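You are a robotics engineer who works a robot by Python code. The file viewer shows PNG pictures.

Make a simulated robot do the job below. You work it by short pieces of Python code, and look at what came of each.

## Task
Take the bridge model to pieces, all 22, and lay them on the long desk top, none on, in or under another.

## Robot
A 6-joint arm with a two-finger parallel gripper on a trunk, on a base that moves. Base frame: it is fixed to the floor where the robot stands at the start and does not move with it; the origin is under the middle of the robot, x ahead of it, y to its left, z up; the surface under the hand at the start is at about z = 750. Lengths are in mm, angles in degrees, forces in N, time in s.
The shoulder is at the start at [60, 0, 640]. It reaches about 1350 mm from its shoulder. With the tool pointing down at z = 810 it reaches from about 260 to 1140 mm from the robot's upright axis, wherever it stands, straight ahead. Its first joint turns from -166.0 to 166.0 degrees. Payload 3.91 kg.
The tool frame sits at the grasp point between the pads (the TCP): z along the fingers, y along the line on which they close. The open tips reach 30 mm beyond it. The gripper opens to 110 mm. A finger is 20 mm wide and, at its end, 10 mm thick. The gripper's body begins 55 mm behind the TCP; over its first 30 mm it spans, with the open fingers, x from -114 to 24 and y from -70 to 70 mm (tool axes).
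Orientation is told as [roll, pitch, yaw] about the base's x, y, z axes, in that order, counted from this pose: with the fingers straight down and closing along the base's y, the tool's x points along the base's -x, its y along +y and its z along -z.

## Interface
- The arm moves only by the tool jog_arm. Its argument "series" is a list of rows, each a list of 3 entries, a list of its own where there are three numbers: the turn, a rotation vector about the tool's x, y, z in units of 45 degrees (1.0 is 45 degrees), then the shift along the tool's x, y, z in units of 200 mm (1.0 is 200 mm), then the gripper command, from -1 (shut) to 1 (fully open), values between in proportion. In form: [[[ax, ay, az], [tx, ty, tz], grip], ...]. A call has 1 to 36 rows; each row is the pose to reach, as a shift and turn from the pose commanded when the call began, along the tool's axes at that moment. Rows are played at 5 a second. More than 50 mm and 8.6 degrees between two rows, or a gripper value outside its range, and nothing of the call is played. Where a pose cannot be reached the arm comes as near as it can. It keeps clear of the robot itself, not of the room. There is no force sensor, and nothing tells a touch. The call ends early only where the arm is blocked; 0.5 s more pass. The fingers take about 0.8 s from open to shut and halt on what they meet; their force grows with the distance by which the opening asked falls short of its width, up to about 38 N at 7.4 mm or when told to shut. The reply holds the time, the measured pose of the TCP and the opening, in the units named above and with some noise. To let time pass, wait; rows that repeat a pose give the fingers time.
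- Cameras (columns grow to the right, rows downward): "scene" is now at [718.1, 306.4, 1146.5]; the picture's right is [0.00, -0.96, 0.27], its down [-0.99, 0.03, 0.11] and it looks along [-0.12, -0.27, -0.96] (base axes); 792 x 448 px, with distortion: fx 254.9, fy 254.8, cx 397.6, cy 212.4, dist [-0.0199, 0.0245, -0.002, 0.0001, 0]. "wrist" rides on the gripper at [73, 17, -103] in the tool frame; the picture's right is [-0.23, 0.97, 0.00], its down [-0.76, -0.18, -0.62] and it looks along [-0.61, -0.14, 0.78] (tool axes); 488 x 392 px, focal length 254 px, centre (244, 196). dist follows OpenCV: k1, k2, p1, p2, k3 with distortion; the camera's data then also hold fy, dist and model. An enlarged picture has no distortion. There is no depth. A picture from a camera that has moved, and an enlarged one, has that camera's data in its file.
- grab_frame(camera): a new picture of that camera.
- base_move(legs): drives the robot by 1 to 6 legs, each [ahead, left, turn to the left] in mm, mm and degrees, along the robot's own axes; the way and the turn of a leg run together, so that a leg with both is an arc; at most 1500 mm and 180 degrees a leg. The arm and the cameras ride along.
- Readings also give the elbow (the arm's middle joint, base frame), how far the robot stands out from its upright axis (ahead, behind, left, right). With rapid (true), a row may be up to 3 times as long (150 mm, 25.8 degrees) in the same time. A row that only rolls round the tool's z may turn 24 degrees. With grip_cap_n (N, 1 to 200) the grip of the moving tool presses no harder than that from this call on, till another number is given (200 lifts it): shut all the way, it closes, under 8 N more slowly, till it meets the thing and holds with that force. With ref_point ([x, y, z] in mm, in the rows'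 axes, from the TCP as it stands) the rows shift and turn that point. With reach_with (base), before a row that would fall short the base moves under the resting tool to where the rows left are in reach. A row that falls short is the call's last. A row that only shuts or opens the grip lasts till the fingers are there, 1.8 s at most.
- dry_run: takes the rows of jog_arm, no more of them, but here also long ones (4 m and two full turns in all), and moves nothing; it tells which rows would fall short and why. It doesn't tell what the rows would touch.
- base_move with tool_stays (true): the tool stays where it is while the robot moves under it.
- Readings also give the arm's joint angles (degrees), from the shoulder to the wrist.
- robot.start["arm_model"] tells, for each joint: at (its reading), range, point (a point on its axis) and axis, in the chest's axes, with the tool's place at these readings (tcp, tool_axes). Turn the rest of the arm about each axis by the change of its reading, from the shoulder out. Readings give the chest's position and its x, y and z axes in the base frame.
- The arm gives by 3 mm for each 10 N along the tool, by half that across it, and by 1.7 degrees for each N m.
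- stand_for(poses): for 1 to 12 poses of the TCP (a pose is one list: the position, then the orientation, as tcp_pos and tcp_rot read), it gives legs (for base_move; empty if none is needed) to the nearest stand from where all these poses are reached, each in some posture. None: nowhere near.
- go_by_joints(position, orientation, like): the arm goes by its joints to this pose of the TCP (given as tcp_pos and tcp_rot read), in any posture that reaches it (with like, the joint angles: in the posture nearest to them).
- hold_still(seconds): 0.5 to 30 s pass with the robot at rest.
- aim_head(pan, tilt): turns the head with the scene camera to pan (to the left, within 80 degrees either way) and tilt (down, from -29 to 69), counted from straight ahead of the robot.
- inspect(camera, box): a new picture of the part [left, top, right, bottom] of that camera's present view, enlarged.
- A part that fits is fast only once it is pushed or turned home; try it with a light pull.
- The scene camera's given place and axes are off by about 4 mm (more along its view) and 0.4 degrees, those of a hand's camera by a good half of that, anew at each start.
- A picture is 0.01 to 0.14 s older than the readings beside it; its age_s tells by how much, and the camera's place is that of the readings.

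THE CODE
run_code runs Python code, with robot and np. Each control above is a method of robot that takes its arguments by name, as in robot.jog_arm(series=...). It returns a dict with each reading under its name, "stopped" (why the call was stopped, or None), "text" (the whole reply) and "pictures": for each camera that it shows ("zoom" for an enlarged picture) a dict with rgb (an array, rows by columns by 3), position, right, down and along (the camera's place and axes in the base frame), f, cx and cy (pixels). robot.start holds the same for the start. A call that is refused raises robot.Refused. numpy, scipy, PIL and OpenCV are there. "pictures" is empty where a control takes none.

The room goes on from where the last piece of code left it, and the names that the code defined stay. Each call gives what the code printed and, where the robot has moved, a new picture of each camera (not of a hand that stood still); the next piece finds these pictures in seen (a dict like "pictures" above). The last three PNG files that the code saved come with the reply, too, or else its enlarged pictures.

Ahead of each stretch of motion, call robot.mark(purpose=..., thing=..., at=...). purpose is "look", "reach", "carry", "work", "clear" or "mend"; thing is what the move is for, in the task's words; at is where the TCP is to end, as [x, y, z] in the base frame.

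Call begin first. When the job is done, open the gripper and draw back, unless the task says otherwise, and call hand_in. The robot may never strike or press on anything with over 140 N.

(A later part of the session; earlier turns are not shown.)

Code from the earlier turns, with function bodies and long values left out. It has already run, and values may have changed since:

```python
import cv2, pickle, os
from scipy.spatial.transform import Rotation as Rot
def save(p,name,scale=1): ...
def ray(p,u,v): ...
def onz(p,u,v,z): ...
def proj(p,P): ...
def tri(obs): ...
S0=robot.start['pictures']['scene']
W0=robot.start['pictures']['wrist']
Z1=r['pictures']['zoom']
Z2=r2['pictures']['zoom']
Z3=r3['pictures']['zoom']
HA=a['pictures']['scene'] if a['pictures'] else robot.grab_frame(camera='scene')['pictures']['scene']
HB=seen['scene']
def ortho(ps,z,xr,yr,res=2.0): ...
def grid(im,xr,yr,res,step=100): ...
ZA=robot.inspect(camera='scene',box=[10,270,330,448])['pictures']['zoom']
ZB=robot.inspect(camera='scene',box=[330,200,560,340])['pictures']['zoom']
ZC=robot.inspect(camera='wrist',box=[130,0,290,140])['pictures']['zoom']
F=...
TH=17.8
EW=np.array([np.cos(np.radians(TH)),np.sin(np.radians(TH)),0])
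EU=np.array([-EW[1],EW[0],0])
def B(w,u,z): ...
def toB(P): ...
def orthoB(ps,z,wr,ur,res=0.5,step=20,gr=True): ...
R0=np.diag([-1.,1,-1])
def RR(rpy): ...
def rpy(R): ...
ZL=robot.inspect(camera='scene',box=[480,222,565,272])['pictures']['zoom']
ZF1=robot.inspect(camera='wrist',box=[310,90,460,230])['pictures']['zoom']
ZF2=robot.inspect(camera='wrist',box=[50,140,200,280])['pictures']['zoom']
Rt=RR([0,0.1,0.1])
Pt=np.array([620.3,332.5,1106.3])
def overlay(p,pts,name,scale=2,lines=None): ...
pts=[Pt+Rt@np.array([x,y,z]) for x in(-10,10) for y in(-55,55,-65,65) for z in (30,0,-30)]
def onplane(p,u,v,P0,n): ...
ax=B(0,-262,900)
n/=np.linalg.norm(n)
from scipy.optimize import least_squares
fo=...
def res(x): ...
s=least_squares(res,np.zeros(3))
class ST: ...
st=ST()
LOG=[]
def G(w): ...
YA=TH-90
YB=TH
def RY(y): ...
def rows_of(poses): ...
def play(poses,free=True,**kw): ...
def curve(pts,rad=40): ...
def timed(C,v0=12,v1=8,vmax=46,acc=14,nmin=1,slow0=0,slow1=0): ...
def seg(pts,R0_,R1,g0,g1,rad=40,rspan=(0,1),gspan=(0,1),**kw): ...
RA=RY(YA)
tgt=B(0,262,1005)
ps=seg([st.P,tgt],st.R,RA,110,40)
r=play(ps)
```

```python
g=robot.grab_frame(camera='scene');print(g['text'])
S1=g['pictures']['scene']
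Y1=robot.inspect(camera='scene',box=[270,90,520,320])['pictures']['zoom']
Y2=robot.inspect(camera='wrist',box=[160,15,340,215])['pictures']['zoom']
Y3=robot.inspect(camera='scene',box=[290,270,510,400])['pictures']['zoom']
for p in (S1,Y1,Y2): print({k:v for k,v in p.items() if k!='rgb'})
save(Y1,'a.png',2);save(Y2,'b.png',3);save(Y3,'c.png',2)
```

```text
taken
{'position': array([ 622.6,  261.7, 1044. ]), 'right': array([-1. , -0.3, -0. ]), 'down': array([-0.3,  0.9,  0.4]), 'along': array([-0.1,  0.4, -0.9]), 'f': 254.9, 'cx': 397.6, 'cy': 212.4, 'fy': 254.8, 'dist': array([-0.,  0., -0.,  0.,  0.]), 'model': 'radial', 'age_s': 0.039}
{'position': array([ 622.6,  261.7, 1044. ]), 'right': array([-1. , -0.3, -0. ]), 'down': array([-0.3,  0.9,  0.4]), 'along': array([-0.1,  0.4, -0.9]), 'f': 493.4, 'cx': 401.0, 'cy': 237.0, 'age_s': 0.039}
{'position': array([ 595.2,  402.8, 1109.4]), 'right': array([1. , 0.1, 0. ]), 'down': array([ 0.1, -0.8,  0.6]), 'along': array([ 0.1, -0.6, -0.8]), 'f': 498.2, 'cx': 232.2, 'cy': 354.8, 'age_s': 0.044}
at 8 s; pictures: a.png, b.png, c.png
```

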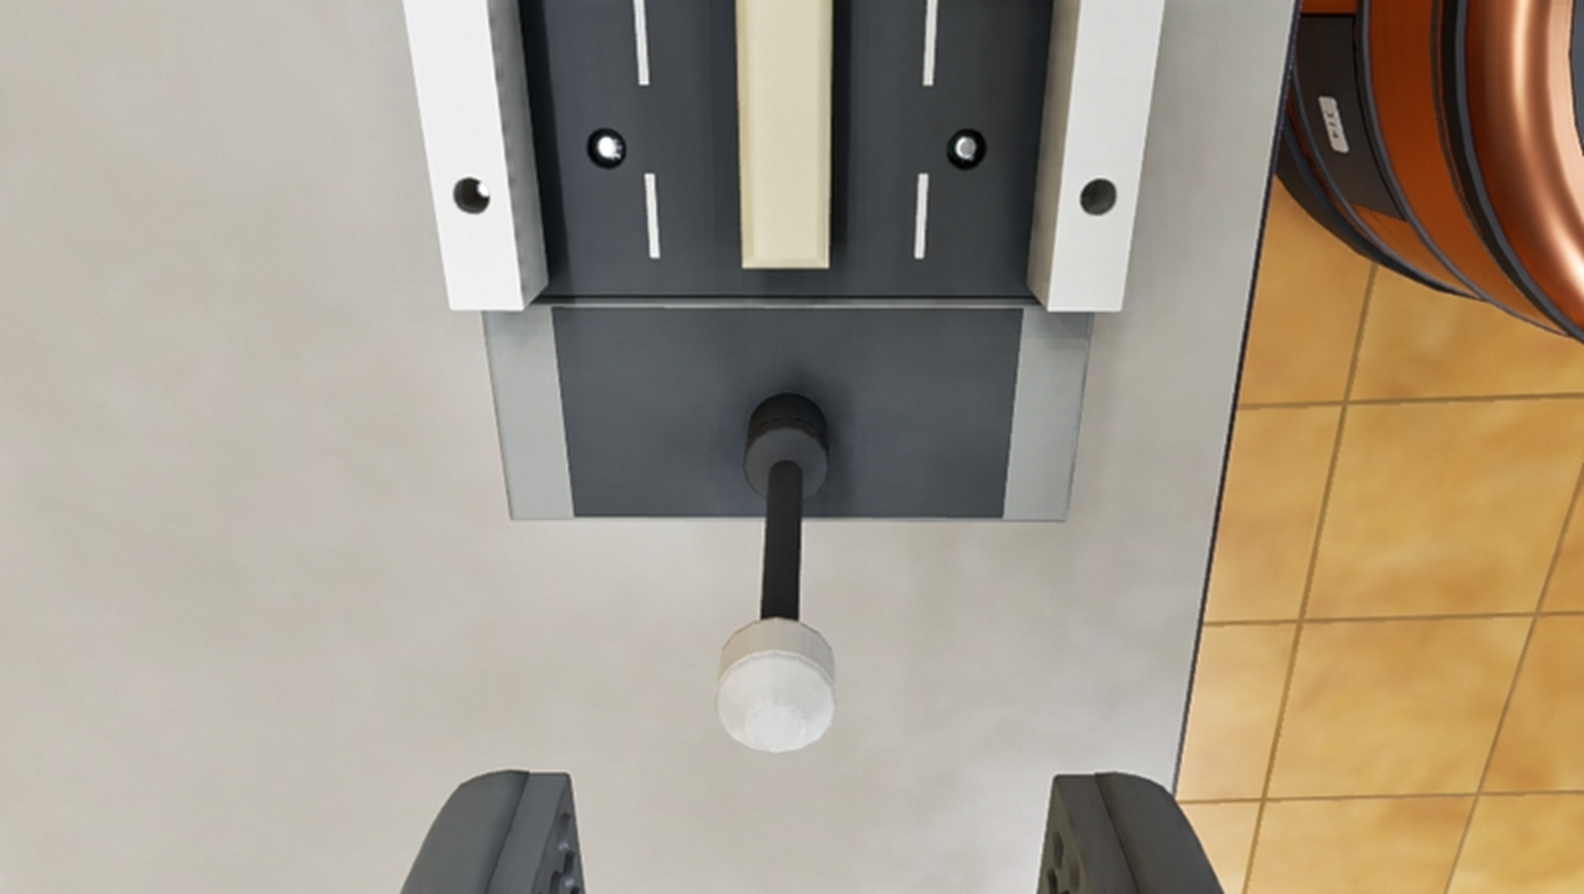

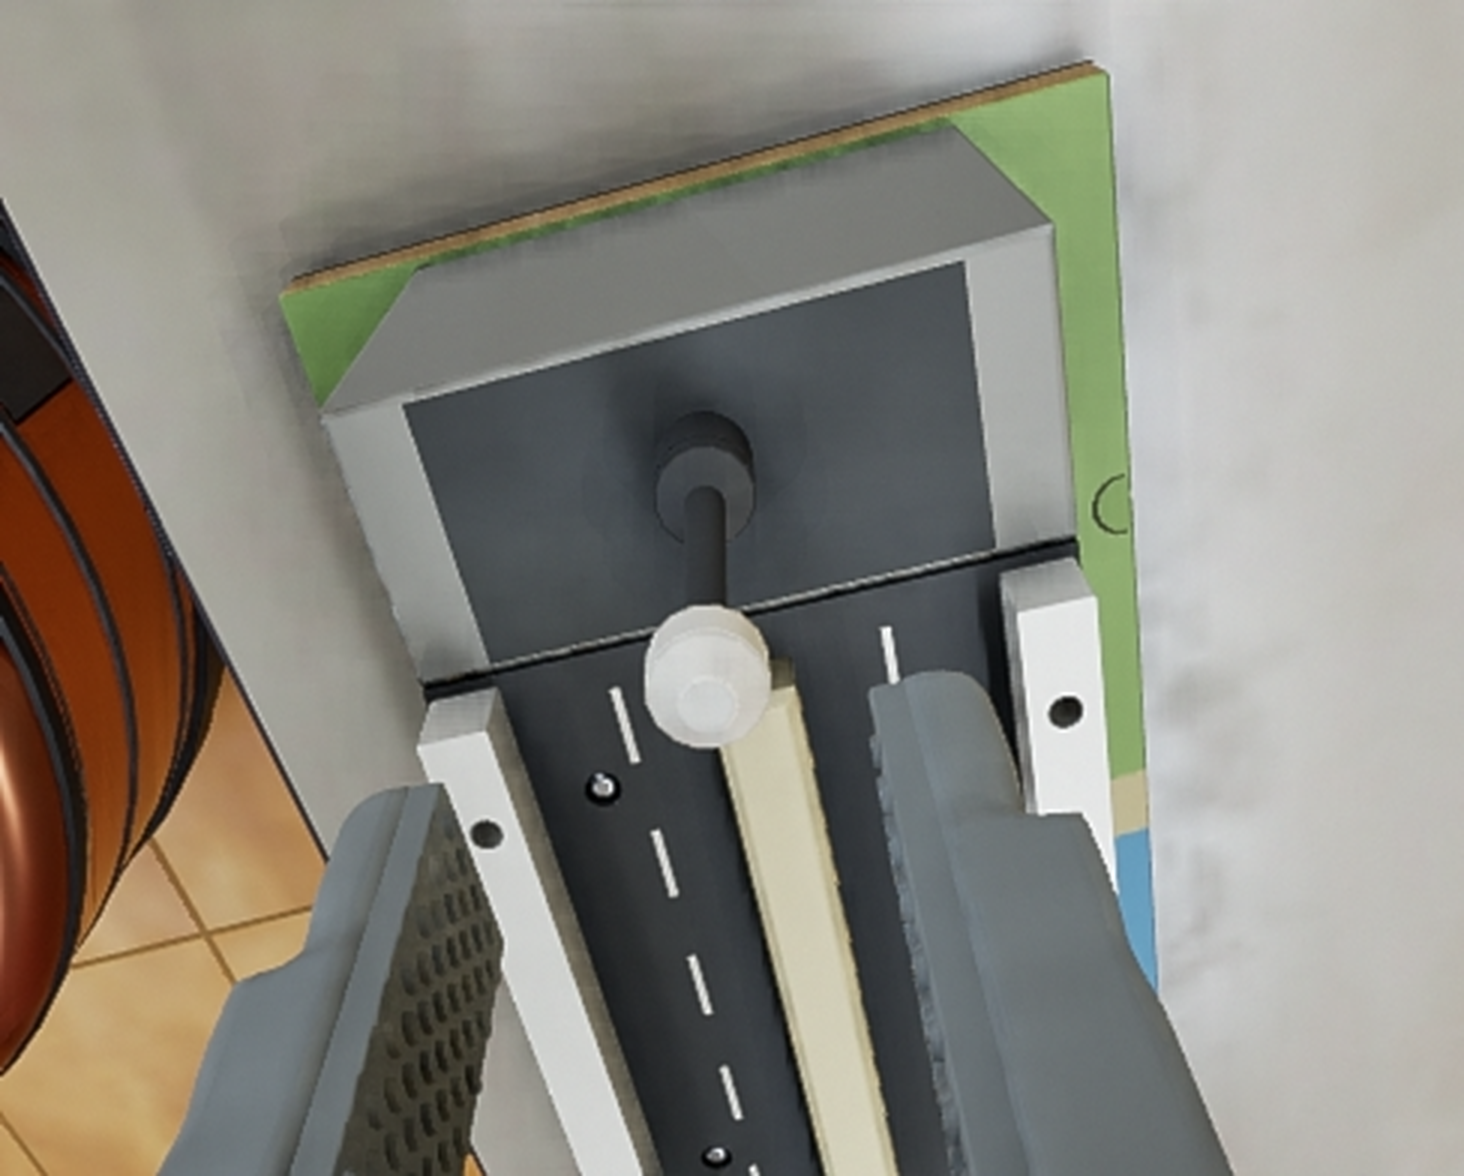

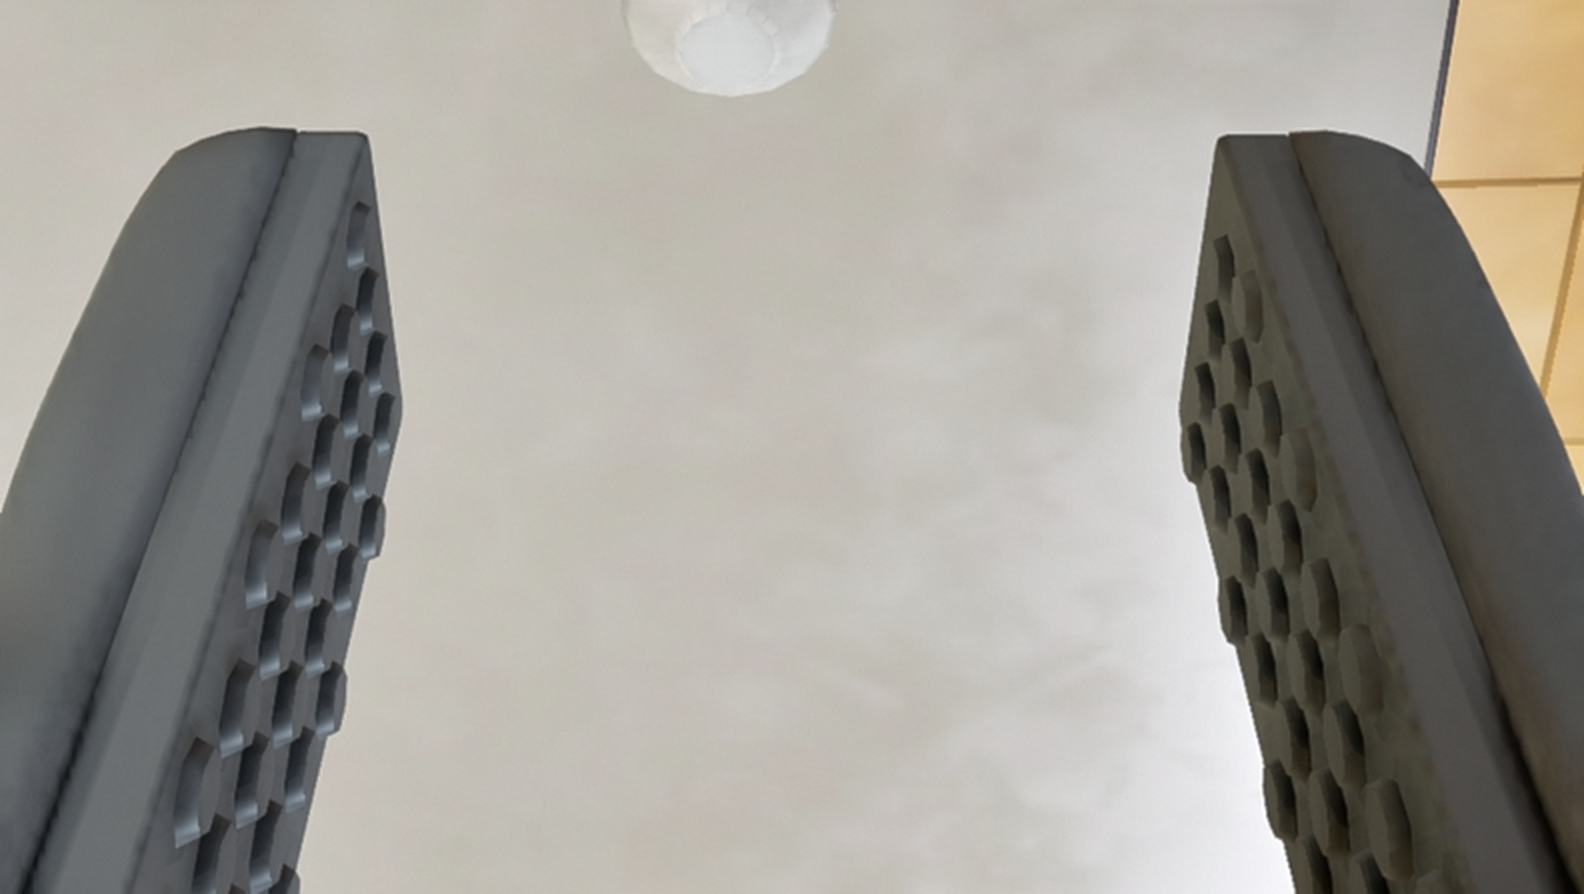

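```python
def sc(p,u,v,s): return (p,(u+.5)/s-.5,(v+.5)/s-.5)
for p in (S0,HA,HB,Z1,Z2,ZA,ZB,ZL,S1,Y1,Y3): p['cam']='s'
for p in (W0,Z3,ZC,ZF1,ZF2,Y2): p['cam']='w'
F2={k:list(v) for k,v in F.items() if k not in('lampL','abut_fl')}
F2['farL_h1']+=[sc(Y1,472,195,2),sc(Y2,1065,711,3)]
F2['nearL_h1']+=[sc(Y1,1098,196,2),sc(Y2,486,834,3)]
F2['deck_fl']+=[sc(Y1,607,148,2)]
F2['deck_nl']+=[sc(Y1,966,148,2),sc(Y2,603,788,3)]
F2['road_fo']=[sc(Y1,574,517,2),sc(Y2,964,261,3),(ZC,408,229),(Z1,218,288),(ZA,96,353)]
F2['road_no']=[sc(Y1,1003,518,2),sc(Y2,403,404,3),(ZC,309,30)]
F2['road_fi']=[sc(Y1,551,308,2),sc(Y2,996,547,3),(ZC,329,279)]
F2['road_ni']=[sc(Y1,1023,309,2),sc(Y2,488,665,3),(ZC,220,95)]
F2['lamptop']=[sc(Y1,775,726,2),sc(Y2,708,706,3),(ZC,321,214)]
F2['base_fl']+=[sc(Y2,1108,73,3)]
P1=np.array(r['tcp_pos']);R1=RR(r['tcp_rot'])
FO=[(ZF2,297.8,58.3,Pt,Rt,110,1,-1),(ZF2,337.8,128.3,Pt,Rt,110,-1,-1),(ZF1,115.8,78.3,Pt,Rt,110,1,1),(ZF1,115.3,165.3,Pt,Rt,110,-1,1),
 sc(Y3,368,134,2)+(P1,R1,40,-1,1),sc(Y3,402,410,2)+(P1,R1,40,1,1),sc(Y3,1218,137,2)+(P1,R1,40,-1,-1),sc(Y3,1179,412,2)+(P1,R1,40,1,-1),
 sc(Y2,441,783,3)+(P1,R1,40,1,-1),sc(Y2,504,946,3)+(P1,R1,40,-1,-1),sc(Y2,869,689,3)+(P1,R1,40,1,1)]
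CAL={'s':np.zeros(6),'w':np.zeros(6)}
def fix(p,cam=None,cal=None):
    c=(cal or CAL)[cam or p['cam']]
    M=np.stack([p['right'],p['down'],p['along']],1);M2=M@Rot.from_rotvec(c[3:],degrees=True).as_matrix()
    q=dict(p);q['position']=np.array(p['position'])+M@c[:3];q['right'],q['down'],q['along']=M2.T
    return q
def BA(F2,FO,verbose=True):
    keys=list(F2);X0=np.array([tri(F2[k])[0] for k in keys])
    def res(x):
        cal={'s':x[:6],'w':x[6:12]};a,b,tz=x[12:15];X=x[15:].reshape(-1,3);out=[];cache={}
        def fx(p):
            if id(p) not in cache: cache[id(p)]=fix(p,cal=cal)
            return cache[id(p)]
        for k,Xk in zip(keys,X):
            for p,u,v in F2[k]: out+=list((proj(fx(p),Xk)[0]-[u,v])/1.0)
        for p,u,v,P,R,g,sx,sy in FO: out+=list((proj(fx(p),P+R@np.array([sx*a,sy*(g/2+b),tz]))[0]-[u,v])/1.5)
        out+=list(x[:3]/4)+list(x[3:6]/.4)+list(x[6:9]/2.5)+list(x[9:12]/.25)+[(a-9.5)/1,(b-.5)/1,(tz-30)/1]
        return out
    s=least_squares(res,np.r_[np.zeros(12),9.5,.5,30,X0.ravel()],loss='soft_l1')
    with np.printoptions(precision=2):
        print('s',s.x[:6],'w',s.x[6:12],'finger',s.x[12:15],'rms',np.sqrt(np.mean(s.fun**2)),'max',np.abs(s.fun).max())
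    X=dict(zip(keys,s.x[15:].reshape(-1,3)))
    if verbose:
        for k in keys: print(k,toB(X[k]))
    return {'s':s.x[:6],'w':s.x[6:12]},X,s
CAL,XX,s=BA(F2,FO)
print(s.fun)
```

```text
s [-0.22  2.37 -1.62 -0.09 -0.25 -0.02] w [ 2.37  3.21  0.31  0.01 -0.21 -0.02] finger [ 9.47  0.79 26.65] rms 0.7785668920674721 max 3.34646383867236
farL_h1 [ 49.  217.7 892.9]
farL_h2 [ 48.7 118.5 893.6]
nearL_h1 [-46.1 218.1 893.4]
nearL_h2 [-46.5 119.1 893.5]
deck_fl [ 31.1 212.9 875.8]
deck_nl [-28.4 213.1 876. ]
deck_fr [ 31.  123.8 876.5]
deck_nr [-28.5 123.8 876.2]
nearM_h1 [-46.5  77.7 894.3]
nearM_h2 [-46.4 -61.9 894.3]
nearR_h1 [ -46.7 -103.   893.2]
farR_h2 [  48.3 -197.4  896.9]
base_fl [ 85.6 284.1 772.4]
road_fo [ 42.9 281.2 877.2]
road_no [-39.9 281.6 877.1]
road_fi [ 43.  239.8 876.9]
road_ni [-40.3 240.1 877.1]
lamptop [  1.4 262.9 961.2]
[-0.8  0.7  0.2  0.   0.1 -0.5 -0.6 -0.6 -0.3 -0.2  1.   0.  -0.3  0.4 -0.1 -0.2 -0.7  0.2 -0.3 -0.5 -0.1 -0.  -0.4  0.3  0.7  0.2  1.  -0.3 -0.6
  0.6  0.3 -0.2  0.2  0.1 -0.4 -0.3 -0.7 -0.1 -0.7  0.2 -0.3  0.3  0.3 -0.2 -1.2  0.1 -0.  -0.  -0.2 -0.  -0.4  0.3  0.5 -0.   0.8 -0.3 -0.8  0.
 -0.1 -0.1 -0.6 -0.   0.   0.3 -0.7  0.1 -0.  -0.1 -0.3  0.1 -0.1  0.1 -0.1 -0.  -0.1  0.  -0.1 -0.6  0.4  0.3  0.5 -0.4 -0.2 -0.4 -0.7  0.2 -2.4
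  1.2 -0.3 -0.4  0.5  0.3  0.2 -0.1 -0.7  0.5  0.5  0.1  1.6 -0.8  1.   0.7  1.1  0.1  0.3  0.   1.   0.6 -0.5 -0.5  0.4  0.4  0.3  0.3  1.  -0.5
 -0.7 -0.1  0.5  0.   0.7  0.1  0.1  0.1  1.4  0.1  1.1 -0.9 -0.2  0.4  0.2  0.3  0.7 -0.9 -2.8  0.   0.1  0.4 -0.5  0.7 -1.8  1.9 -1.   2.4 -0.9
  0.3 -0.1 -0.1 -0.1 -0.3  0.3 -0.2  0.6 -2.7  0.1 -3.3  0.5 -2.5 -0.1  0.6 -0.4 -0.2 -0.6 -0.1  0.9  1.3  0.1  0.1 -0.8 -0.1 -0.   0.3 -3.3]
at 8 s; pictures: none, as the robot has not moved
```

```python
with np.printoptions(precision=3):
    for i in range(3):
        g=robot.grab_frame(camera='wrist');p=g['pictures']['wrist'];print(list(g.keys()),p['position'],p['along'],p['right'])
    for nm,p,P,R in (('W0',W0,Pt,Rt),('W1',r['pictures']['wrist'],P1,R1),('S1',r['pictures']['scene'],P1,R1)):
        print(nm,p['position'],R.T@(p['position']-P),R.T@p['along'],R.T@p['right'])
CAL2,XX2,s2=BA(F2,[])
print('raw, pose 1 only')
for k in F2:
    o=[x for x in F2[k] if x[0] is Y1 or x[0] is Y2]
    if len(o)==2: X,e=tri(o);print(k,toB(X),e)
print('fingers raw', R1.T@(tri([sc(Y3,1179,412,2),sc(Y2,441,783,3)])[0]-P1),R1.T@(tri([sc(Y3,1218,137,2),sc(Y2,504,946,3)])[0]-P1),R1.T@(tri([sc(Y3,402,410,2),sc(Y2,869,689,3)])[0]-P1))
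```

```text
['stopped', 'text', 'taken', 'pictures'] [ 595.2  402.8 1109.4] [ 0.051 -0.62  -0.783] [0.997 0.079 0.003]
['stopped', 'text', 'taken', 'pictures'] [ 595.2  402.8 1109.4] [ 0.051 -0.62  -0.783] [0.997 0.079 0.003]
['stopped', 'text', 'taken', 'pictures'] [ 595.2  402.8 1109.4] [ 0.051 -0.62  -0.783] [0.997 0.079 0.003]
Traceback (most recent call last):
  File "code13", line 4, in <module>
    for nm,p,P,R in (('W0',W0,Pt,Rt),('W1',r['pictures']['wrist'],P1,R1),('S1',r['pictures']['scene'],P1,R1)):
                                           ~~~~~~~~~~~~~^^^^^^^^^
KeyError: 'wrist'
at 8 s; pictures: none, as the robot has not moved
```

```python
with np.printoptions(precision=3):
    for nm,p,P,R in (('W0',W0,Pt,Rt),('W1',Y2,P1,R1),('S1',S1,P1,R1)):
        print(nm,p['position'],R.T@(p['position']-P),R.T@p['along'],R.T@p['right'])
CAL2,XX2,s2=BA(F2,[])
print('raw, pose 1 only')
for k in F2:
    o=[x for x in F2[k] if x[0] is Y1 or x[0] is Y2]
    if len(o)==2: X,e=tri(o);print(k,toB(X),e)
print('fingers raw', R1.T@(tri([sc(Y3,1179,412,2),sc(Y2,441,783,3)])[0]-P1),R1.T@(tri([sc(Y3,1218,137,2),sc(Y2,504,946,3)])[0]-P1),R1.T@(tri([sc(Y3,402,410,2),sc(Y2,869,689,3)])[0]-P1))
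```

```text
W0 [ 546.   350.5 1208.1] [  74.446   18.13  -101.67 ] [-0.606 -0.144  0.782] [-0.23   0.973  0.001]
W1 [ 595.2  402.8 1109.4] [  72.607   17.052 -101.87 ] [-0.607 -0.141  0.782] [-0.227  0.974 -0.001]
S1 [ 622.6  261.7 1044. ] [-70.144   0.141 -36.5  ] [ 0.423 -0.     0.906] [ 0. -1. -0.]
s [ 0.31  3.05 -1.76  0.02 -0.38  0.05] w [ 1.73  2.17 -0.83 -0.18 -0.06  0.02] finger [ 9.5  0.5 30. ] rms 0.521196108021534 max 1.9748566009043316
farL_h1 [ 49.  218.  892.8]
farL_h2 [ 48.7 118.8 893.8]
nearL_h1 [-46.4 218.5 893.3]
nearL_h2 [-46.6 119.2 893.2]
deck_fl [ 31.  213.2 875.7]
deck_nl [-28.5 213.4 875.7]
deck_fr [ 31.1 124.1 876.6]
deck_nr [-28.5 124.  875.9]
nearM_h1 [-46.6  78.  894.1]
nearM_h2 [-46.3 -61.7 893.8]
nearR_h1 [ -46.6 -102.6  892.9]
farR_h2 [  48.3 -196.7  897. ]
base_fl [ 85.9 284.5 772.9]
road_fo [ 42.8 281.6 877. ]
road_no [-40.  282.1 876.8]
road_fi [ 43.1 240.1 876.4]
road_ni [-40.5 240.5 877. ]
lamptop [  1.2 263.6 961.1]
raw, pose 1 only
farL_h1 [ 49.3 217.1 884.6] [0.5, 0.5]
nearL_h1 [-49.1 217.4 884.6] [0.4, 0.4]
deck_nl [-30.6 212.2 866.7] [0.4, 0.4]
road_fo [ 43.2 282.6 868.5] [0.6, 0.6]
road_no [-42.5 282.9 868.5] [0.3, 0.3]
road_fi [ 43.3 239.9 868. ] [0.5, 0.5]
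road_ni [-42.8 240.  868.5] [0.6, 0.6]
lamptop [  0.3 263.8 955.6] [0.6, 0.6]
fingers raw [ 10.2 -22.7  30.9] [ -9.5 -22.5  30.6] [10.  20.  31.1]
at 8 s; pictures: none, as the robot has not moved
```

```python
with np.printoptions(precision=3):
    for p in (W0,Z3,ZC,ZF1,Y2): print(p['position'],p['along'])
    for p in (S0,Z1,HB,ZA,ZL,S1,Y1): print(p['position'],p['along'])
for p in (S0,Z1,Z2,W0,Z3): p['grp']=0
for p in (HB,ZA,ZB,ZL,ZC,ZF1,ZF2): p['grp']=1
for p in (S1,Y1,Y2,Y3): p['grp']=2
GP={0:(Pt,Rt),1:(Pt,Rt),2:(P1,R1)}
def BA(F2,FO,sg=1.0,verbose=True):
    keys=list(F2);X0=np.array([tri(F2[k])[0] for k in keys]);ng=len(GP)
    def res(x):
        cal={'s':x[:6],'w':x[6:12]};a,b,tz=x[12:15];Gx=x[15:15+6*ng].reshape(-1,6);X=x[15+6*ng:].reshape(-1,3);out=[];cache={}
        def fx(p):
            if id(p) not in cache:
                q=fix(p,cal=cal);g=Gx[p['grp']];Rg=Rot.from_rotvec(g[3:],degrees=True).as_matrix();c=GP[p['grp']][0]
                q['position']=c+g[:3]+Rg@(q['position']-c)
                for k in('right','down','along'): q[k]=Rg@q[k]
                cache[id(p)]=q
            return cache[id(p)]
        for k,Xk in zip(keys,X):
            for p,u,v in F2[k]: out+=list((proj(fx(p),Xk)[0]-[u,v])/0.7)
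        for p,u,v,P,R,g,sx,sy in FO:
            if p['grp']<2: continue
            out+=list((proj(fix(p,cal=cal),P+R@np.array([sx*a,sy*(g/2+b),tz]))[0]-[u,v])/1.5)
        out+=list(x[:3]/4)+list(x[3:6]/.4)+list(x[6:9]/2.5)+list(x[9:12]/.25)+[(a-9.8)/.5,(b-.5)/.5,(tz-30)/.3]
        out+=list((Gx/[sg,sg,sg,.1,.1,.1]).ravel())
        return out
    s=least_squares(res,np.r_[np.zeros(12),9.5,.5,30,np.zeros(6*ng),X0.ravel()],loss='soft_l1')
    with np.printoptions(precision=2):
        print('s',s.x[:6],'w',s.x[6:12],'finger',s.x[12:15],'rms',np.sqrt(np.mean(s.fun**2)),'max',np.abs(s.fun).max());print(s.x[15:15+6*ng].reshape(-1,6))
    X=dict(zip(keys,s.x[15+6*ng:].reshape(-1,3)))
    if verbose:
        for k in keys: print(k,toB(X[k]))
    return {'s':s.x[:6],'w':s.x[6:12]},X,s
CAL,XX,s=BA(F2,FO,1.5)
```

```text
[ 546.   350.5 1208.1] [ 0.605 -0.143 -0.783]
[ 546.   350.5 1208.1] [ 0.605 -0.143 -0.783]
[ 546.4  350.8 1208.2] [ 0.604 -0.143 -0.784]
[ 546.4  350.8 1208.2] [ 0.604 -0.143 -0.784]
[ 595.2  402.8 1109.4] [ 0.051 -0.62  -0.783]
[ 718.1  306.4 1146.5] [-0.115 -0.269 -0.956]
[ 718.1  306.4 1146.5] [-0.115 -0.269 -0.956]
[ 744.6  282.9 1166.4] [ 0.173 -0.566 -0.806]
[ 744.6  282.9 1166.4] [ 0.173 -0.566 -0.806]
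[ 744.6  282.9 1166.4] [ 0.173 -0.566 -0.806]
[ 622.6  261.7 1044. ] [-0.127  0.404 -0.906]
[ 622.6  261.7 1044. ] [-0.127  0.404 -0.906]
s [ 0.06  0.66 -0.11  0.03 -0.42  0.06] w [ 2.17  0.15 -1.24 -0.2  -0.05  0.05] finger [ 9.64  1.08 29.9 ] rms 0.6752671930830974 max 3.799301786539624
[[ 0.19  0.05  0.81  0.04  0.02  0.09]
 [ 0.38 -0.37  0.18  0.    0.   -0.04]
 [-0.6   0.31 -1.09 -0.05 -0.03 -0.03]]
farL_h1 [ 50.1 217.3 885.8]
farL_h2 [ 49.8 115.9 886.4]
nearL_h1 [-47.4 217.9 886.5]
nearL_h2 [-47.5 116.6 886.1]
deck_fl [ 31.7 212.5 868. ]
deck_nl [-29.1 212.7 868.3]
deck_fr [ 31.7 121.3 868.8]
deck_nr [-29.2 121.4 868.2]
nearM_h1 [-47.4  74.5 886.9]
nearM_h2 [-46.9 -67.7 887.2]
nearR_h1 [ -47.5 -110.1  885.7]
farR_h2 [  49.8 -204.8  890.6]
base_fl [ 88.  285.4 763.7]
road_fo [ 43.9 282.4 869.6]
road_no [-40.8 282.8 869.6]
road_fi [ 44.1 239.9 869.2]
road_ni [-41.3 240.4 869.8]
lamptop [  1.2 264.  955.7]
at 8 s; pictures: none, as the robot has not moved
```

```python
def L(P): return [round(float(a),1) for a in P]
def sync():
    st.P=st.mP.copy(); st.R=st.mR.copy()
sync()
gp=B(1.5,263.7,946)
robot.mark(purpose='reach',thing='left lamp of the bridge model',at=L(gp))
ps=seg([st.P,B(1.5,263.7,985),gp],st.R,RA,40,30,rad=15,v0=12,v1=7,vmax=25)
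ps+=[(gp,RA,0)]
r=play(ps,free=False,grip_cap_n=20)
Ya=robot.inspect(camera='scene',box=[270,200,520,448])['pictures']['zoom']
Yb=robot.inspect(camera='wrist',box=[160,60,340,260])['pictures']['zoom']
```

```text
t 10.5 B [  0.8 262.9 945.9] err [-0.7 -0.8 -0.1] rot [0.1, -0.1, -72.3] grip 12.9 stopped None n 5
at 11 s; pictures: scene, wrist, 028_zoom.png, 029_zoom.png
```

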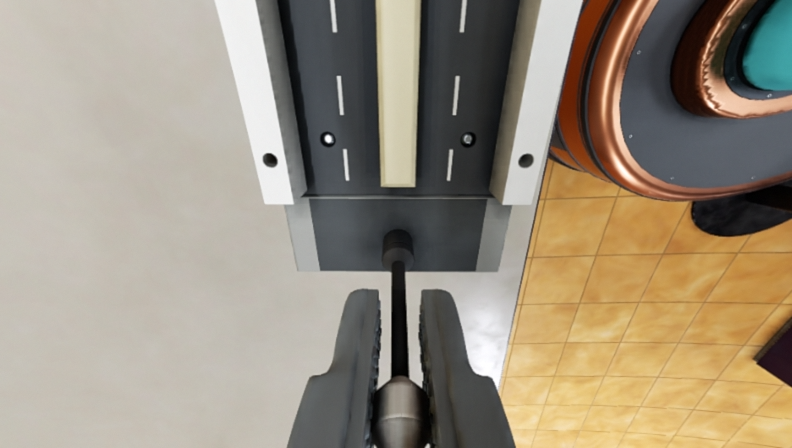

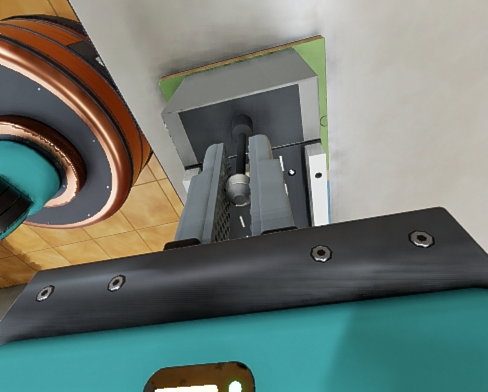

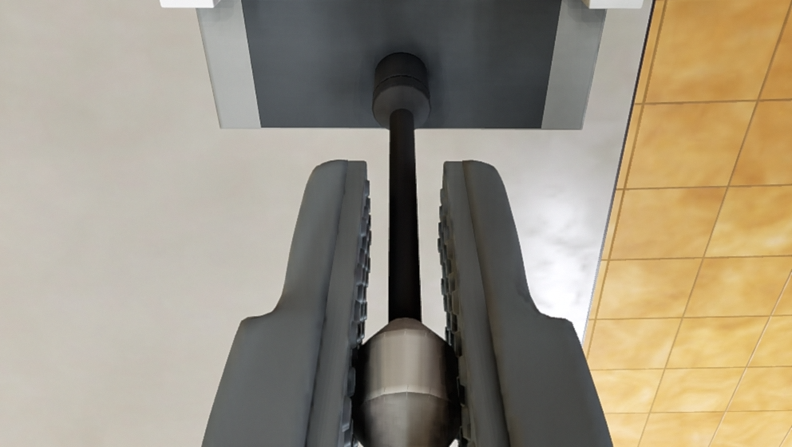

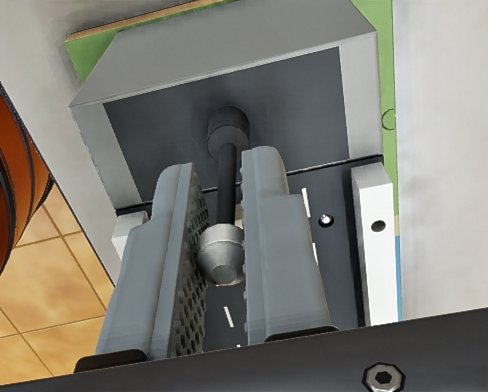

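```python
S2=seen['scene'];W2=seen['wrist'];P2=st.mP.copy();R2=st.mR.copy()
Yc=robot.inspect(camera='scene',box=[240,60,560,290])['pictures']['zoom']
up=gp+[0,0,42]
robot.mark(purpose='work',thing='left lamp of the bridge model',at=L(up))
ps=seg([st.P,up],st.R,st.R,0,0,v0=6,v1=12,vmax=14,acc=4)
r=play(ps,free=False)
Yd=robot.inspect(camera='scene',box=[320,160,480,320])['pictures']['zoom']
Ye=robot.inspect(camera='wrist',box=[180,50,320,200])['pictures']['zoom']
save(Yc,'c.png',2);save(Yd,'d.png');save(Ye,'e.png',2)
```

```text
t 11.8 B [ -0.7 263.1 987.2] err [-2.2 -0.6 -0.8] rot [0.1, -0.3, -72.2] grip 12.9 stopped None n 4
at 12 s; pictures: scene, wrist, c.png, d.png, e.png
```

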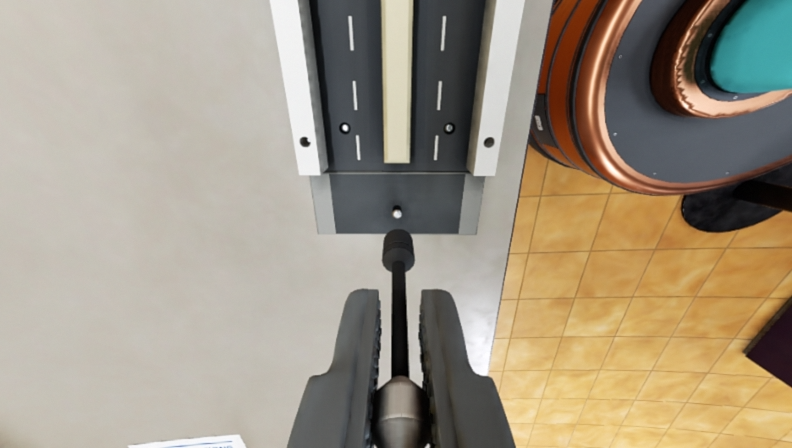

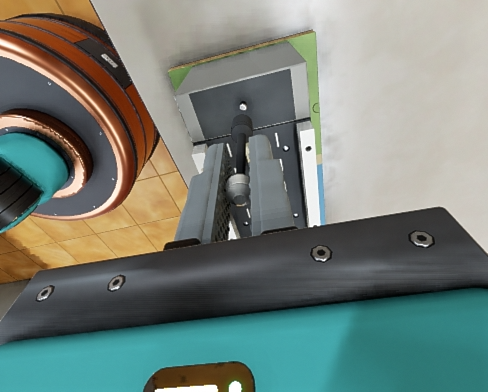

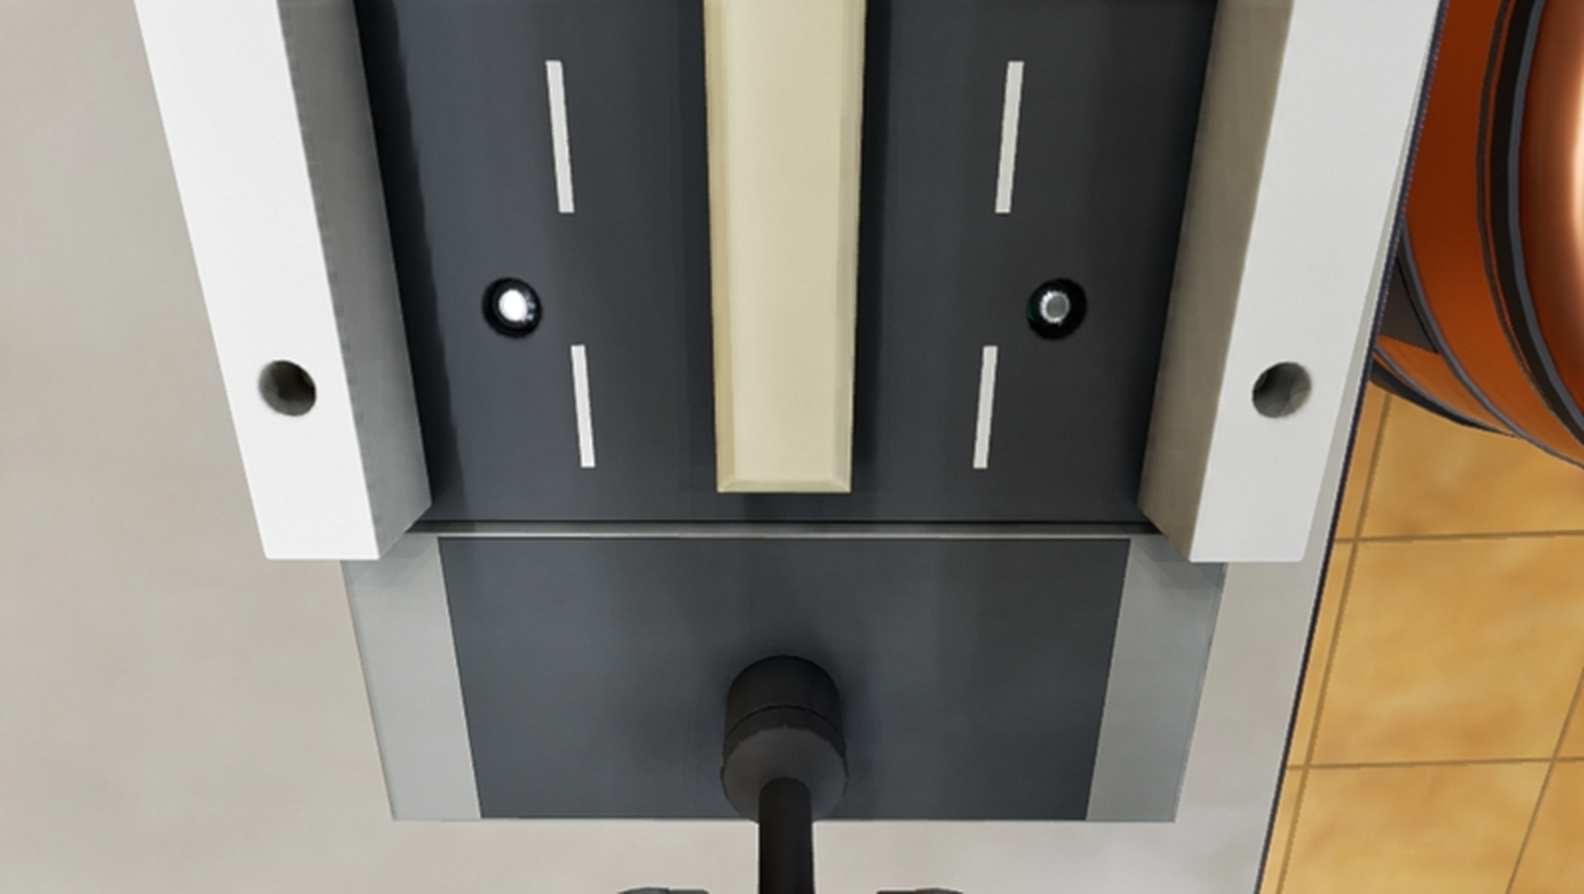

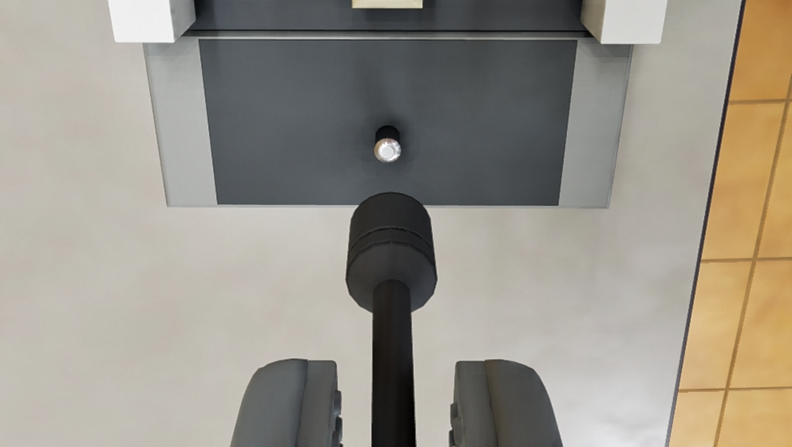

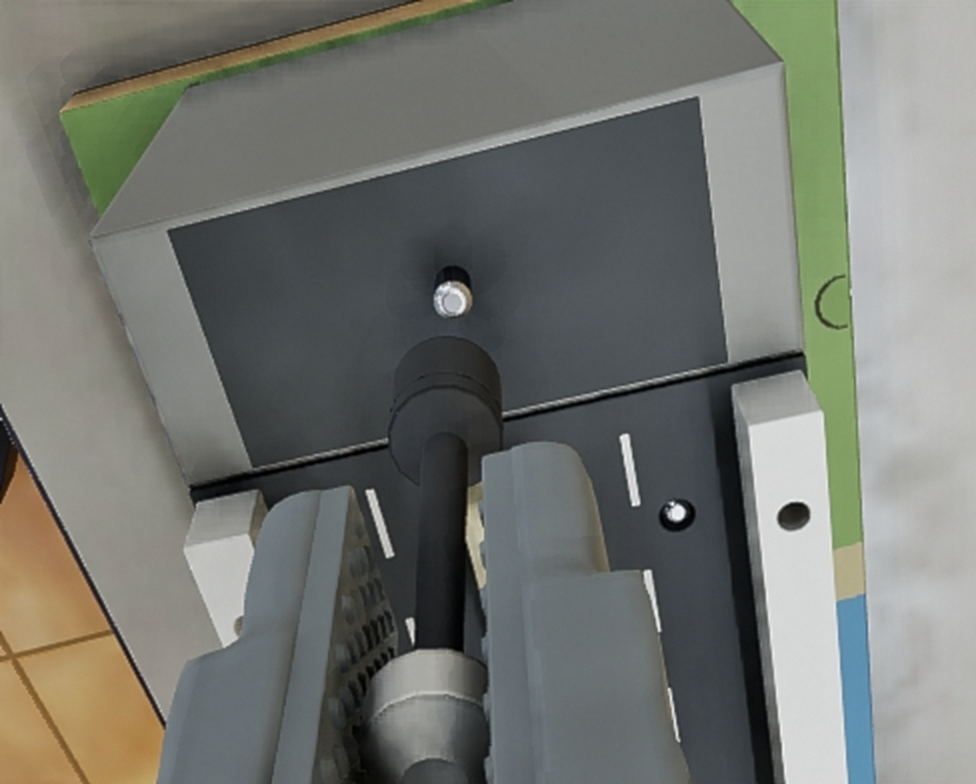

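```python
P3=st.mP.copy();R3=st.mR.copy()
for p,c,g_ in ((Yc,'s',3),(Ya,'s',3),(Yb,'w',3),(Yd,'s',4),(Ye,'w',4)): p['cam']=c;p['grp']=g_
GP[3]=(P2,R2);GP[4]=(P3,R3)
F2['farL_h1']+=[sc(Yc,287,388,2),(Yb,378,226),sc(Ye,793,515,2)]
F2['nearL_h1']+=[sc(Yc,1281,390,2)]
F2['deck_fl']+=[sc(Yc,512,307,2),(Yb,326,220),sc(Ye,677,514,2)]
F2['deck_nl']+=[sc(Yc,1056,308,2)]
F2['road_fi']+=[sc(Yc,438,538,2),(Yb,349,162),(Yd,198,39),sc(Ye,728,362,2)]
F2['road_ni']+=[sc(Yc,1131,540,2),(Yd,577,40),sc(Ye,252,467,2)]
F2['road_fo']+=[sc(Yc,481,818,2),(Yb,339,46),(Yd,217,204),sc(Ye,699,97,2)]
F2['road_no']+=[sc(Yc,1086,819,2),(Yb,102,104),(Yd,558,205),sc(Ye,167,230,2)]
F2['peg']=[(Yd,387,150),sc(Ye,452,300,2)]
CAL,XX,s=BA(F2,FO,1.0)
for p,P,R in ((Y2,P1,R1),(Yb,P2,R2),(Ye,P3,R3),(Y1,P1,R1),(Yc,P2,R2),(Yd,P3,R3)): print(R.T@(p['position']-P))
# base corners on the plane u=const of the far corner
ub=toB(XX['base_fl'])[1]
for nm,o in dict(ft=sc(Y2,1108,73,3),fb=sc(Y2,1092,60,3),nt=sc(Y2,280,296,3),nb=sc(Y2,293,278,3),nt2=sc(Ye,60,110,2),nb2=sc(Ye,74,93,2)).items():
    print(nm,toB(onplane(fix(o[0]),o[1],o[2],B(0,ub,0),EU)))
print('base near',toB(tri([(fix(o[0]),o[1],o[2]) for o in (sc(Y2,280,296,3),sc(Ye,60,110,2),(Yb,65,40))])[0]))
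```

```text
s [-0.02  0.49 -0.24 -0.07 -0.35  0.13] w [ 2.37  0.27 -1.35 -0.2  -0.13  0.14] finger [ 9.67  1.1  29.81] rms 0.9139494651155056 max 4.453996313306367
[[ 0.31  0.02  1.48  0.03  0.01  0.08]
 [ 0.48 -0.56  1.04 -0.01  0.01 -0.04]
 [-0.43  0.14 -0.25 -0.07 -0.04 -0.03]
 [-0.34  0.04 -0.88  0.02 -0.   -0.03]
 [-0.01  0.3  -0.84  0.01  0.02  0.04]]
farL_h1 [ 50.1 217.1 886.7]
farL_h2 [ 49.5 115.7 887.4]
nearL_h1 [-47.5 217.7 887.5]
nearL_h2 [-47.7 116.6 887.2]
deck_fl [ 31.6 212.3 869.1]
deck_nl [-29.2 212.6 869.6]
deck_fr [ 31.5 121.1 869.9]
deck_nr [-29.4 121.3 869.4]
nearM_h1 [-47.7  74.5 888.1]
nearM_h2 [-47.5 -67.7 888.6]
nearR_h1 [ -48.4 -110.4  886.9]
farR_h2 [  48.9 -205.1  891.9]
base_fl [ 88.  284.9 764.8]
road_fo [ 44.2 282.2 870.7]
road_no [-40.8 282.6 870.7]
road_fi [ 43.9 239.6 870.8]
road_ni [-41.3 240.2 870.8]
lamptop [  1.3 263.7 956.6]
peg [  1.7 263.6 878.5]
[  72.6   17.1 -101.9]
[  73.6   17.5 -101.2]
[  73.7   17.1 -102.8]
[-70.1   0.1 -36.5]
[-69.   -0.1 -37.8]
[-69.1   0.6 -37.2]
ft [ 88.4 284.9 762.7]
fb [ 89.7 284.9 741.2]
nt [-86.  284.9 756.8]
nb [-87.4 284.9 737. ]
nt2 [-86.6 284.9 758.6]
nb2 [-87.2 284.9 741.5]
base near [-90.2 282.9 744.2]
at 12 s; pictures: none, as the robot has not moved
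```

```python
AM=robot.start['arm_model'];CH=np.array([61.6,1.9,640.]);CA=np.array(robot.start['chest axes']).T
def fk(q):
    pts=[np.array(p,float) for p in AM['point']]+[np.array(AM['tcp'],float)];axs=[np.array(a,float) for a in AM['axis']];T=np.array(AM['tool_axes'],float).T
    for i in range(7):
        if i==2: continue
        R=Rot.from_rotvec(axs[i]/np.linalg.norm(axs[i])*(q[i]-AM['at'][i]),degrees=True).as_matrix()
        for j in range(i+1,8): pts[j]=pts[i]+R@(pts[j]-pts[i])
        for j in range(i+1,7): axs[j]=R@axs[j]
        T=R@T
    return np.array([CH+CA@p for p in pts]),CA@T
def ik(P,R,q0=(-31,3,0,93,0,83,103)):
    def f(x):
        q=[x[0],x[1],0,*x[2:]];p,T=fk(q);return np.r_[p[-1]-P,Rot.from_matrix(T.T@R).as_rotvec()*300]
    s=least_squares(f,[q0[0],q0[1],*q0[3:]]);x=s.x;return np.array([x[0],x[1],0,*x[2:]]),np.abs(s.fun).max()
def armclear(w,u,z,R):
    q,e=ik(B(w,u,z),R);p,_=fk(q);pb=toB(p)
    pts=np.vstack([np.linspace(pb[i],pb[j],40) for i,j in((1,3),(3,4),(4,5))])
    def dbox(lo,hi): return np.linalg.norm(np.maximum(np.maximum(np.array(lo)-pts,pts-np.array(hi)),0),axis=1).min()
    return q,round(e,1),'elbow',pb[3],'bridge',round(dbox((-56,-283,750),(56,283,888))),'lampR',round(dbox((-8,-270,750),(8,-254,958))),'desk',round(dbox((-135,-2000,720),(700,2000,750)))
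for t in [(190,-440,830),(90,-440,830),(360,-190,783),(360,0,783),(360,190,783),(300,-190,783),(300,0,783),(220,-190,790),(220,0,790),(140,0,783),(300,420,783),(200,650,783),(-50,420,783)]:
    print(t,*armclear(*t,RA))
```

```text
(190, -440, 830) [16.7 42.1  0.  54.3  0.  83.6 55.5] 0.0 elbow [-262.5 -129.2 1049.7] bridge 175 lampR 109 desk 285
(90, -440, 830) [20.3 32.4  0.  70.9  0.  76.6 51.9] 0.0 elbow [-337.4 -105.  1116.3] bridge 194 lampR 138 desk 285
(360, -190, 783) [-0.5 48.7  0.  47.2  0.  84.2 72.7] 0.0 elbow [-164.2  -26.5  997.5] bridge 126 lampR 177 desk 213
(360, 0, 783) [-11.1  43.1   0.   57.5   0.   79.5  83.3] 0.0 elbow [-182.7   63.8 1042.3] bridge 154 lampR 306 desk 238
(360, 190, 783) [-22.2  42.6   0.   58.3   0.   79.1  94.4] 0.0 elbow [-184.5  148.3 1046.1] bridge 156 lampR 426 desk 238
(300, -190, 783) [ 0.6 40.9  0.  61.3  0.  77.8 71.6] 0.0 elbow [-216.8  -18.3 1058.6] bridge 152 lampR 174 desk 238
(300, 0, 783) [-10.6  36.1   0.   69.8   0.   74.2  82.8] 0.0 elbow [-234.9   67.  1092.7] bridge 163 lampR 305 desk 238
(220, -190, 790) [ 2.2 32.4  0.  75.2  0.  72.4 70. ] 0.0 elbow [-283.2   -6.8 1116.6] bridge 154 lampR 160 desk 245
(220, 0, 790) [-10.   27.8   0.   82.7   0.   69.5  82.2] 0.0 elbow [-303.8   71.9 1143.5] bridge 158 lampR 297 desk 245
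(140, 0, 783) [-9.2 20.6  0.  94.6  0.  64.8 81.4] 0.0 elbow [-369.    77.3 1179.2] bridge 127 lampR 279 desk 238
(300, 420, 783) [-36.2  40.9   0.   61.4   0.   77.8 108.4] 0.0 elbow [-216.8  248.3 1058.7] bridge 165 lampR 552 desk 238
(200, 650, 783) [-51.   42.1   0.   59.2   0.   78.7 123.2] 0.0 elbow [-256.7  351.4 1049.5] bridge 238 lampR 643 desk 238
(-50, 420, 783) [-46.    9.7   0.  109.8   0.   60.5 118.2] 0.0 elbow [-489.7  184.  1217.1] bridge 169 lampR 635 desk 238
at 12 s; pictures: none, as the robot has not moved
```

```python
tg=B(190,-440,852)
robot.mark(purpose='carry',thing='left lamp of the bridge model',at=L(B(190,-440,824)))
ps=seg([st.P,B(130,100,1000),B(190,-440,975),tg],st.R,RA,0,0,rad=[120,(130,90)],v0=18,v1=10)
r=play(ps,free=False)
P4=st.mP.copy();R4=st.mR.copy()
Yf=robot.inspect(camera='scene',box=[560,230,792,448])['pictures']['zoom']
Yg=robot.inspect(camera='wrist',box=[180,50,320,200])['pictures']['zoom']
save(Yf,'f.png',2)
```

```text
t 17.1 B [ 187.8 -440.1  850.9] err [-2.2 -0.1 -1.1] rot [0.0, 0.1, -72.2] grip 12.9 stopped None n 20
at 17 s; pictures: scene, wrist, f.png
```

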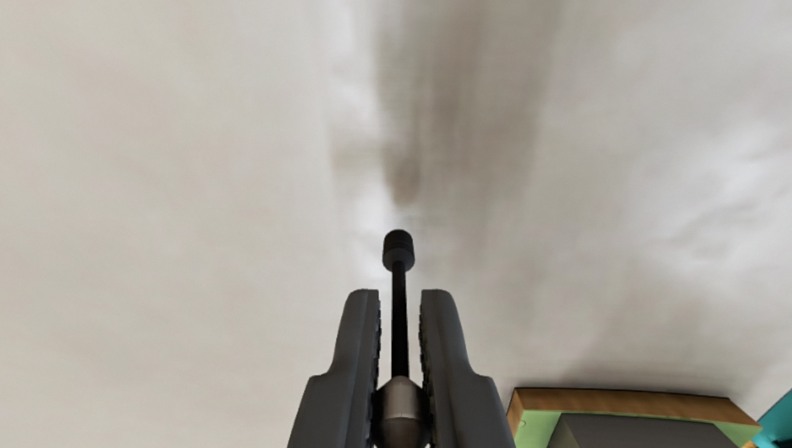

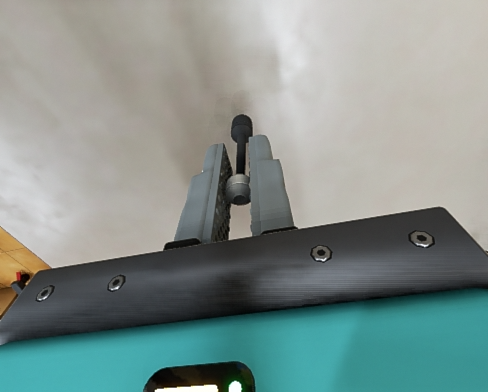

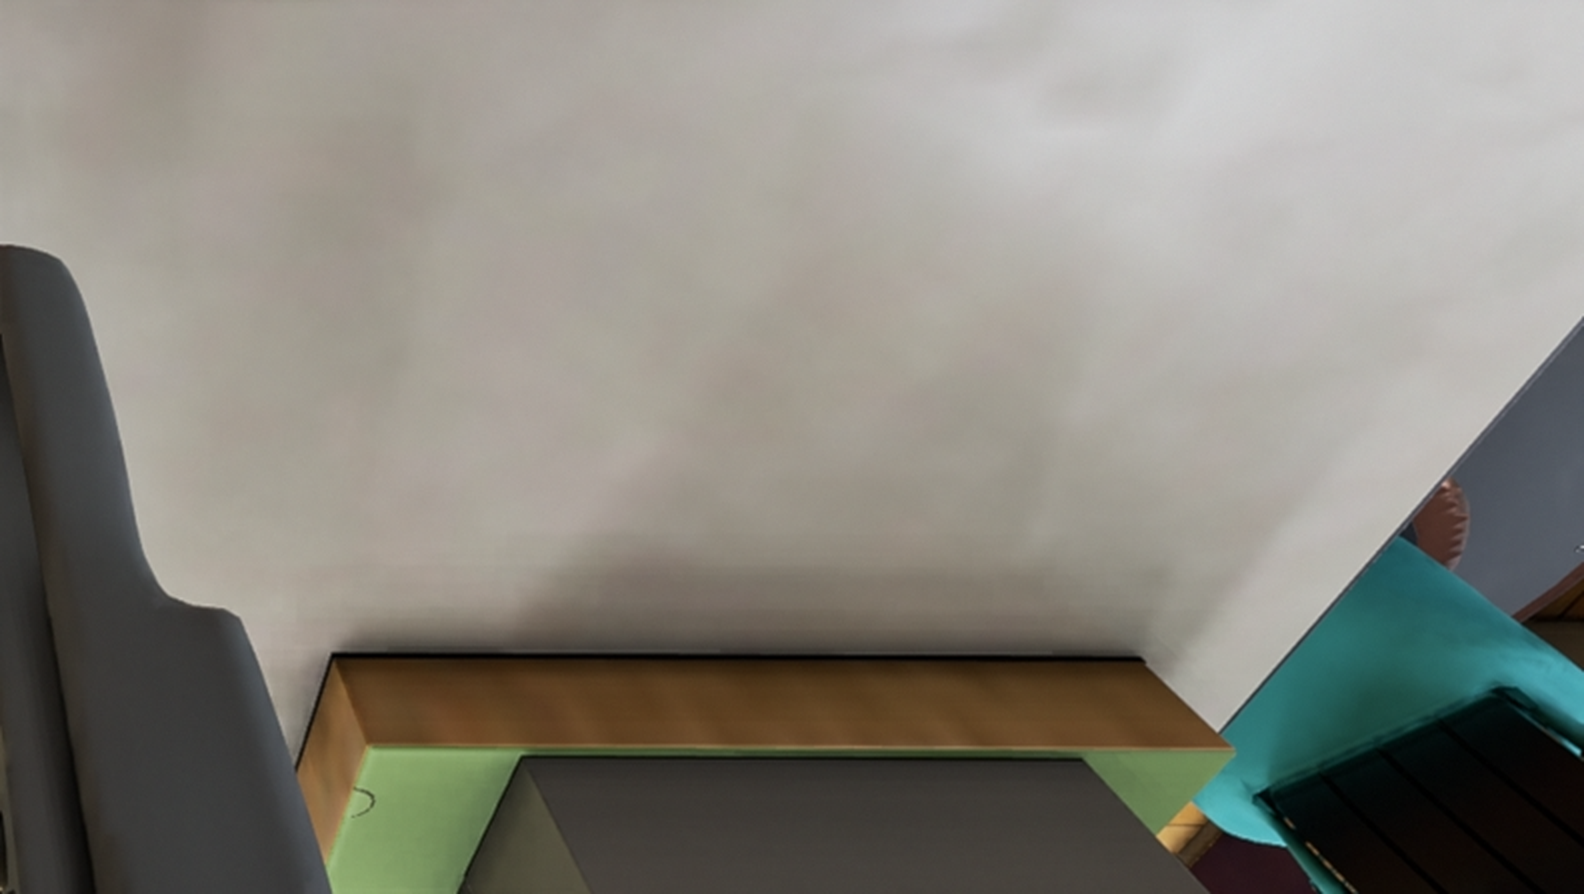

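```python
Yf['cam']='s';Yf['grp']=5;GP[5]=(P4,R4)
for cal in (False,True):
  p=fix(Yf) if cal else Yf
  for nm,o,w in (('fb',(331,654),88),('nb',(1143,659),-86),('ft',(368,747),88),('nt',(1236,749),-86),('af',(522,757),57),('an',(1083,760),-55)):
    _,u,v=sc(Yf,*o,2)
    print(cal,nm,toB(onplane(p,u,v,B(w,0,0),EW)),toB(onplane(p,u,v,B(0,-283,0),EU)))
print(toB(Yf['position']))
F2['base_fr']=[sc(Yf,368,747,2),(Z1,713,51),(Z2,308,71),(ZB,428,36)]
print(toB(tri(F2['base_fr'])[0]),tri(F2['base_fr'])[1])
```

```text
False fb [  88.  -281.7  754.7] [  88.5 -283.   755.5]
False nb [ -86.  -274.4  751.3] [ -75.9 -283.   756.3]
False ft [  88.  -281.8  771.7] [  88.5 -283.   772.3]
False nt [ -86.  -274.   767.9] [ -75.5 -283.   772.5]
False af [  57.  -277.1  771. ] [  60.3 -283.   773.9]
False an [ -55.  -272.9  769.3] [ -44.6 -283.   774.4]
True fb [  88.  -276.9  752.7] [  90.6 -283.   756.3]
True nb [ -86.  -271.1  749.9] [ -72.3 -283.   756.9]
True ft [  88.  -277.2  770.1] [  90.5 -283.   773. ]
True nt [ -86.  -270.8  766.7] [ -72.  -283.   772.9]
True af [  57.  -273.1  769.6] [  62.5 -283.   774.6]
True an [ -55.  -269.7  768.1] [ -41.5 -283.   774.8]
[ 187.1 -508.2  887.5]
[  84.6 -277.   769.5] [1.3, 1.0, 0.3, 0.4]
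at 17 s; pictures: none, as the robot has not moved
```

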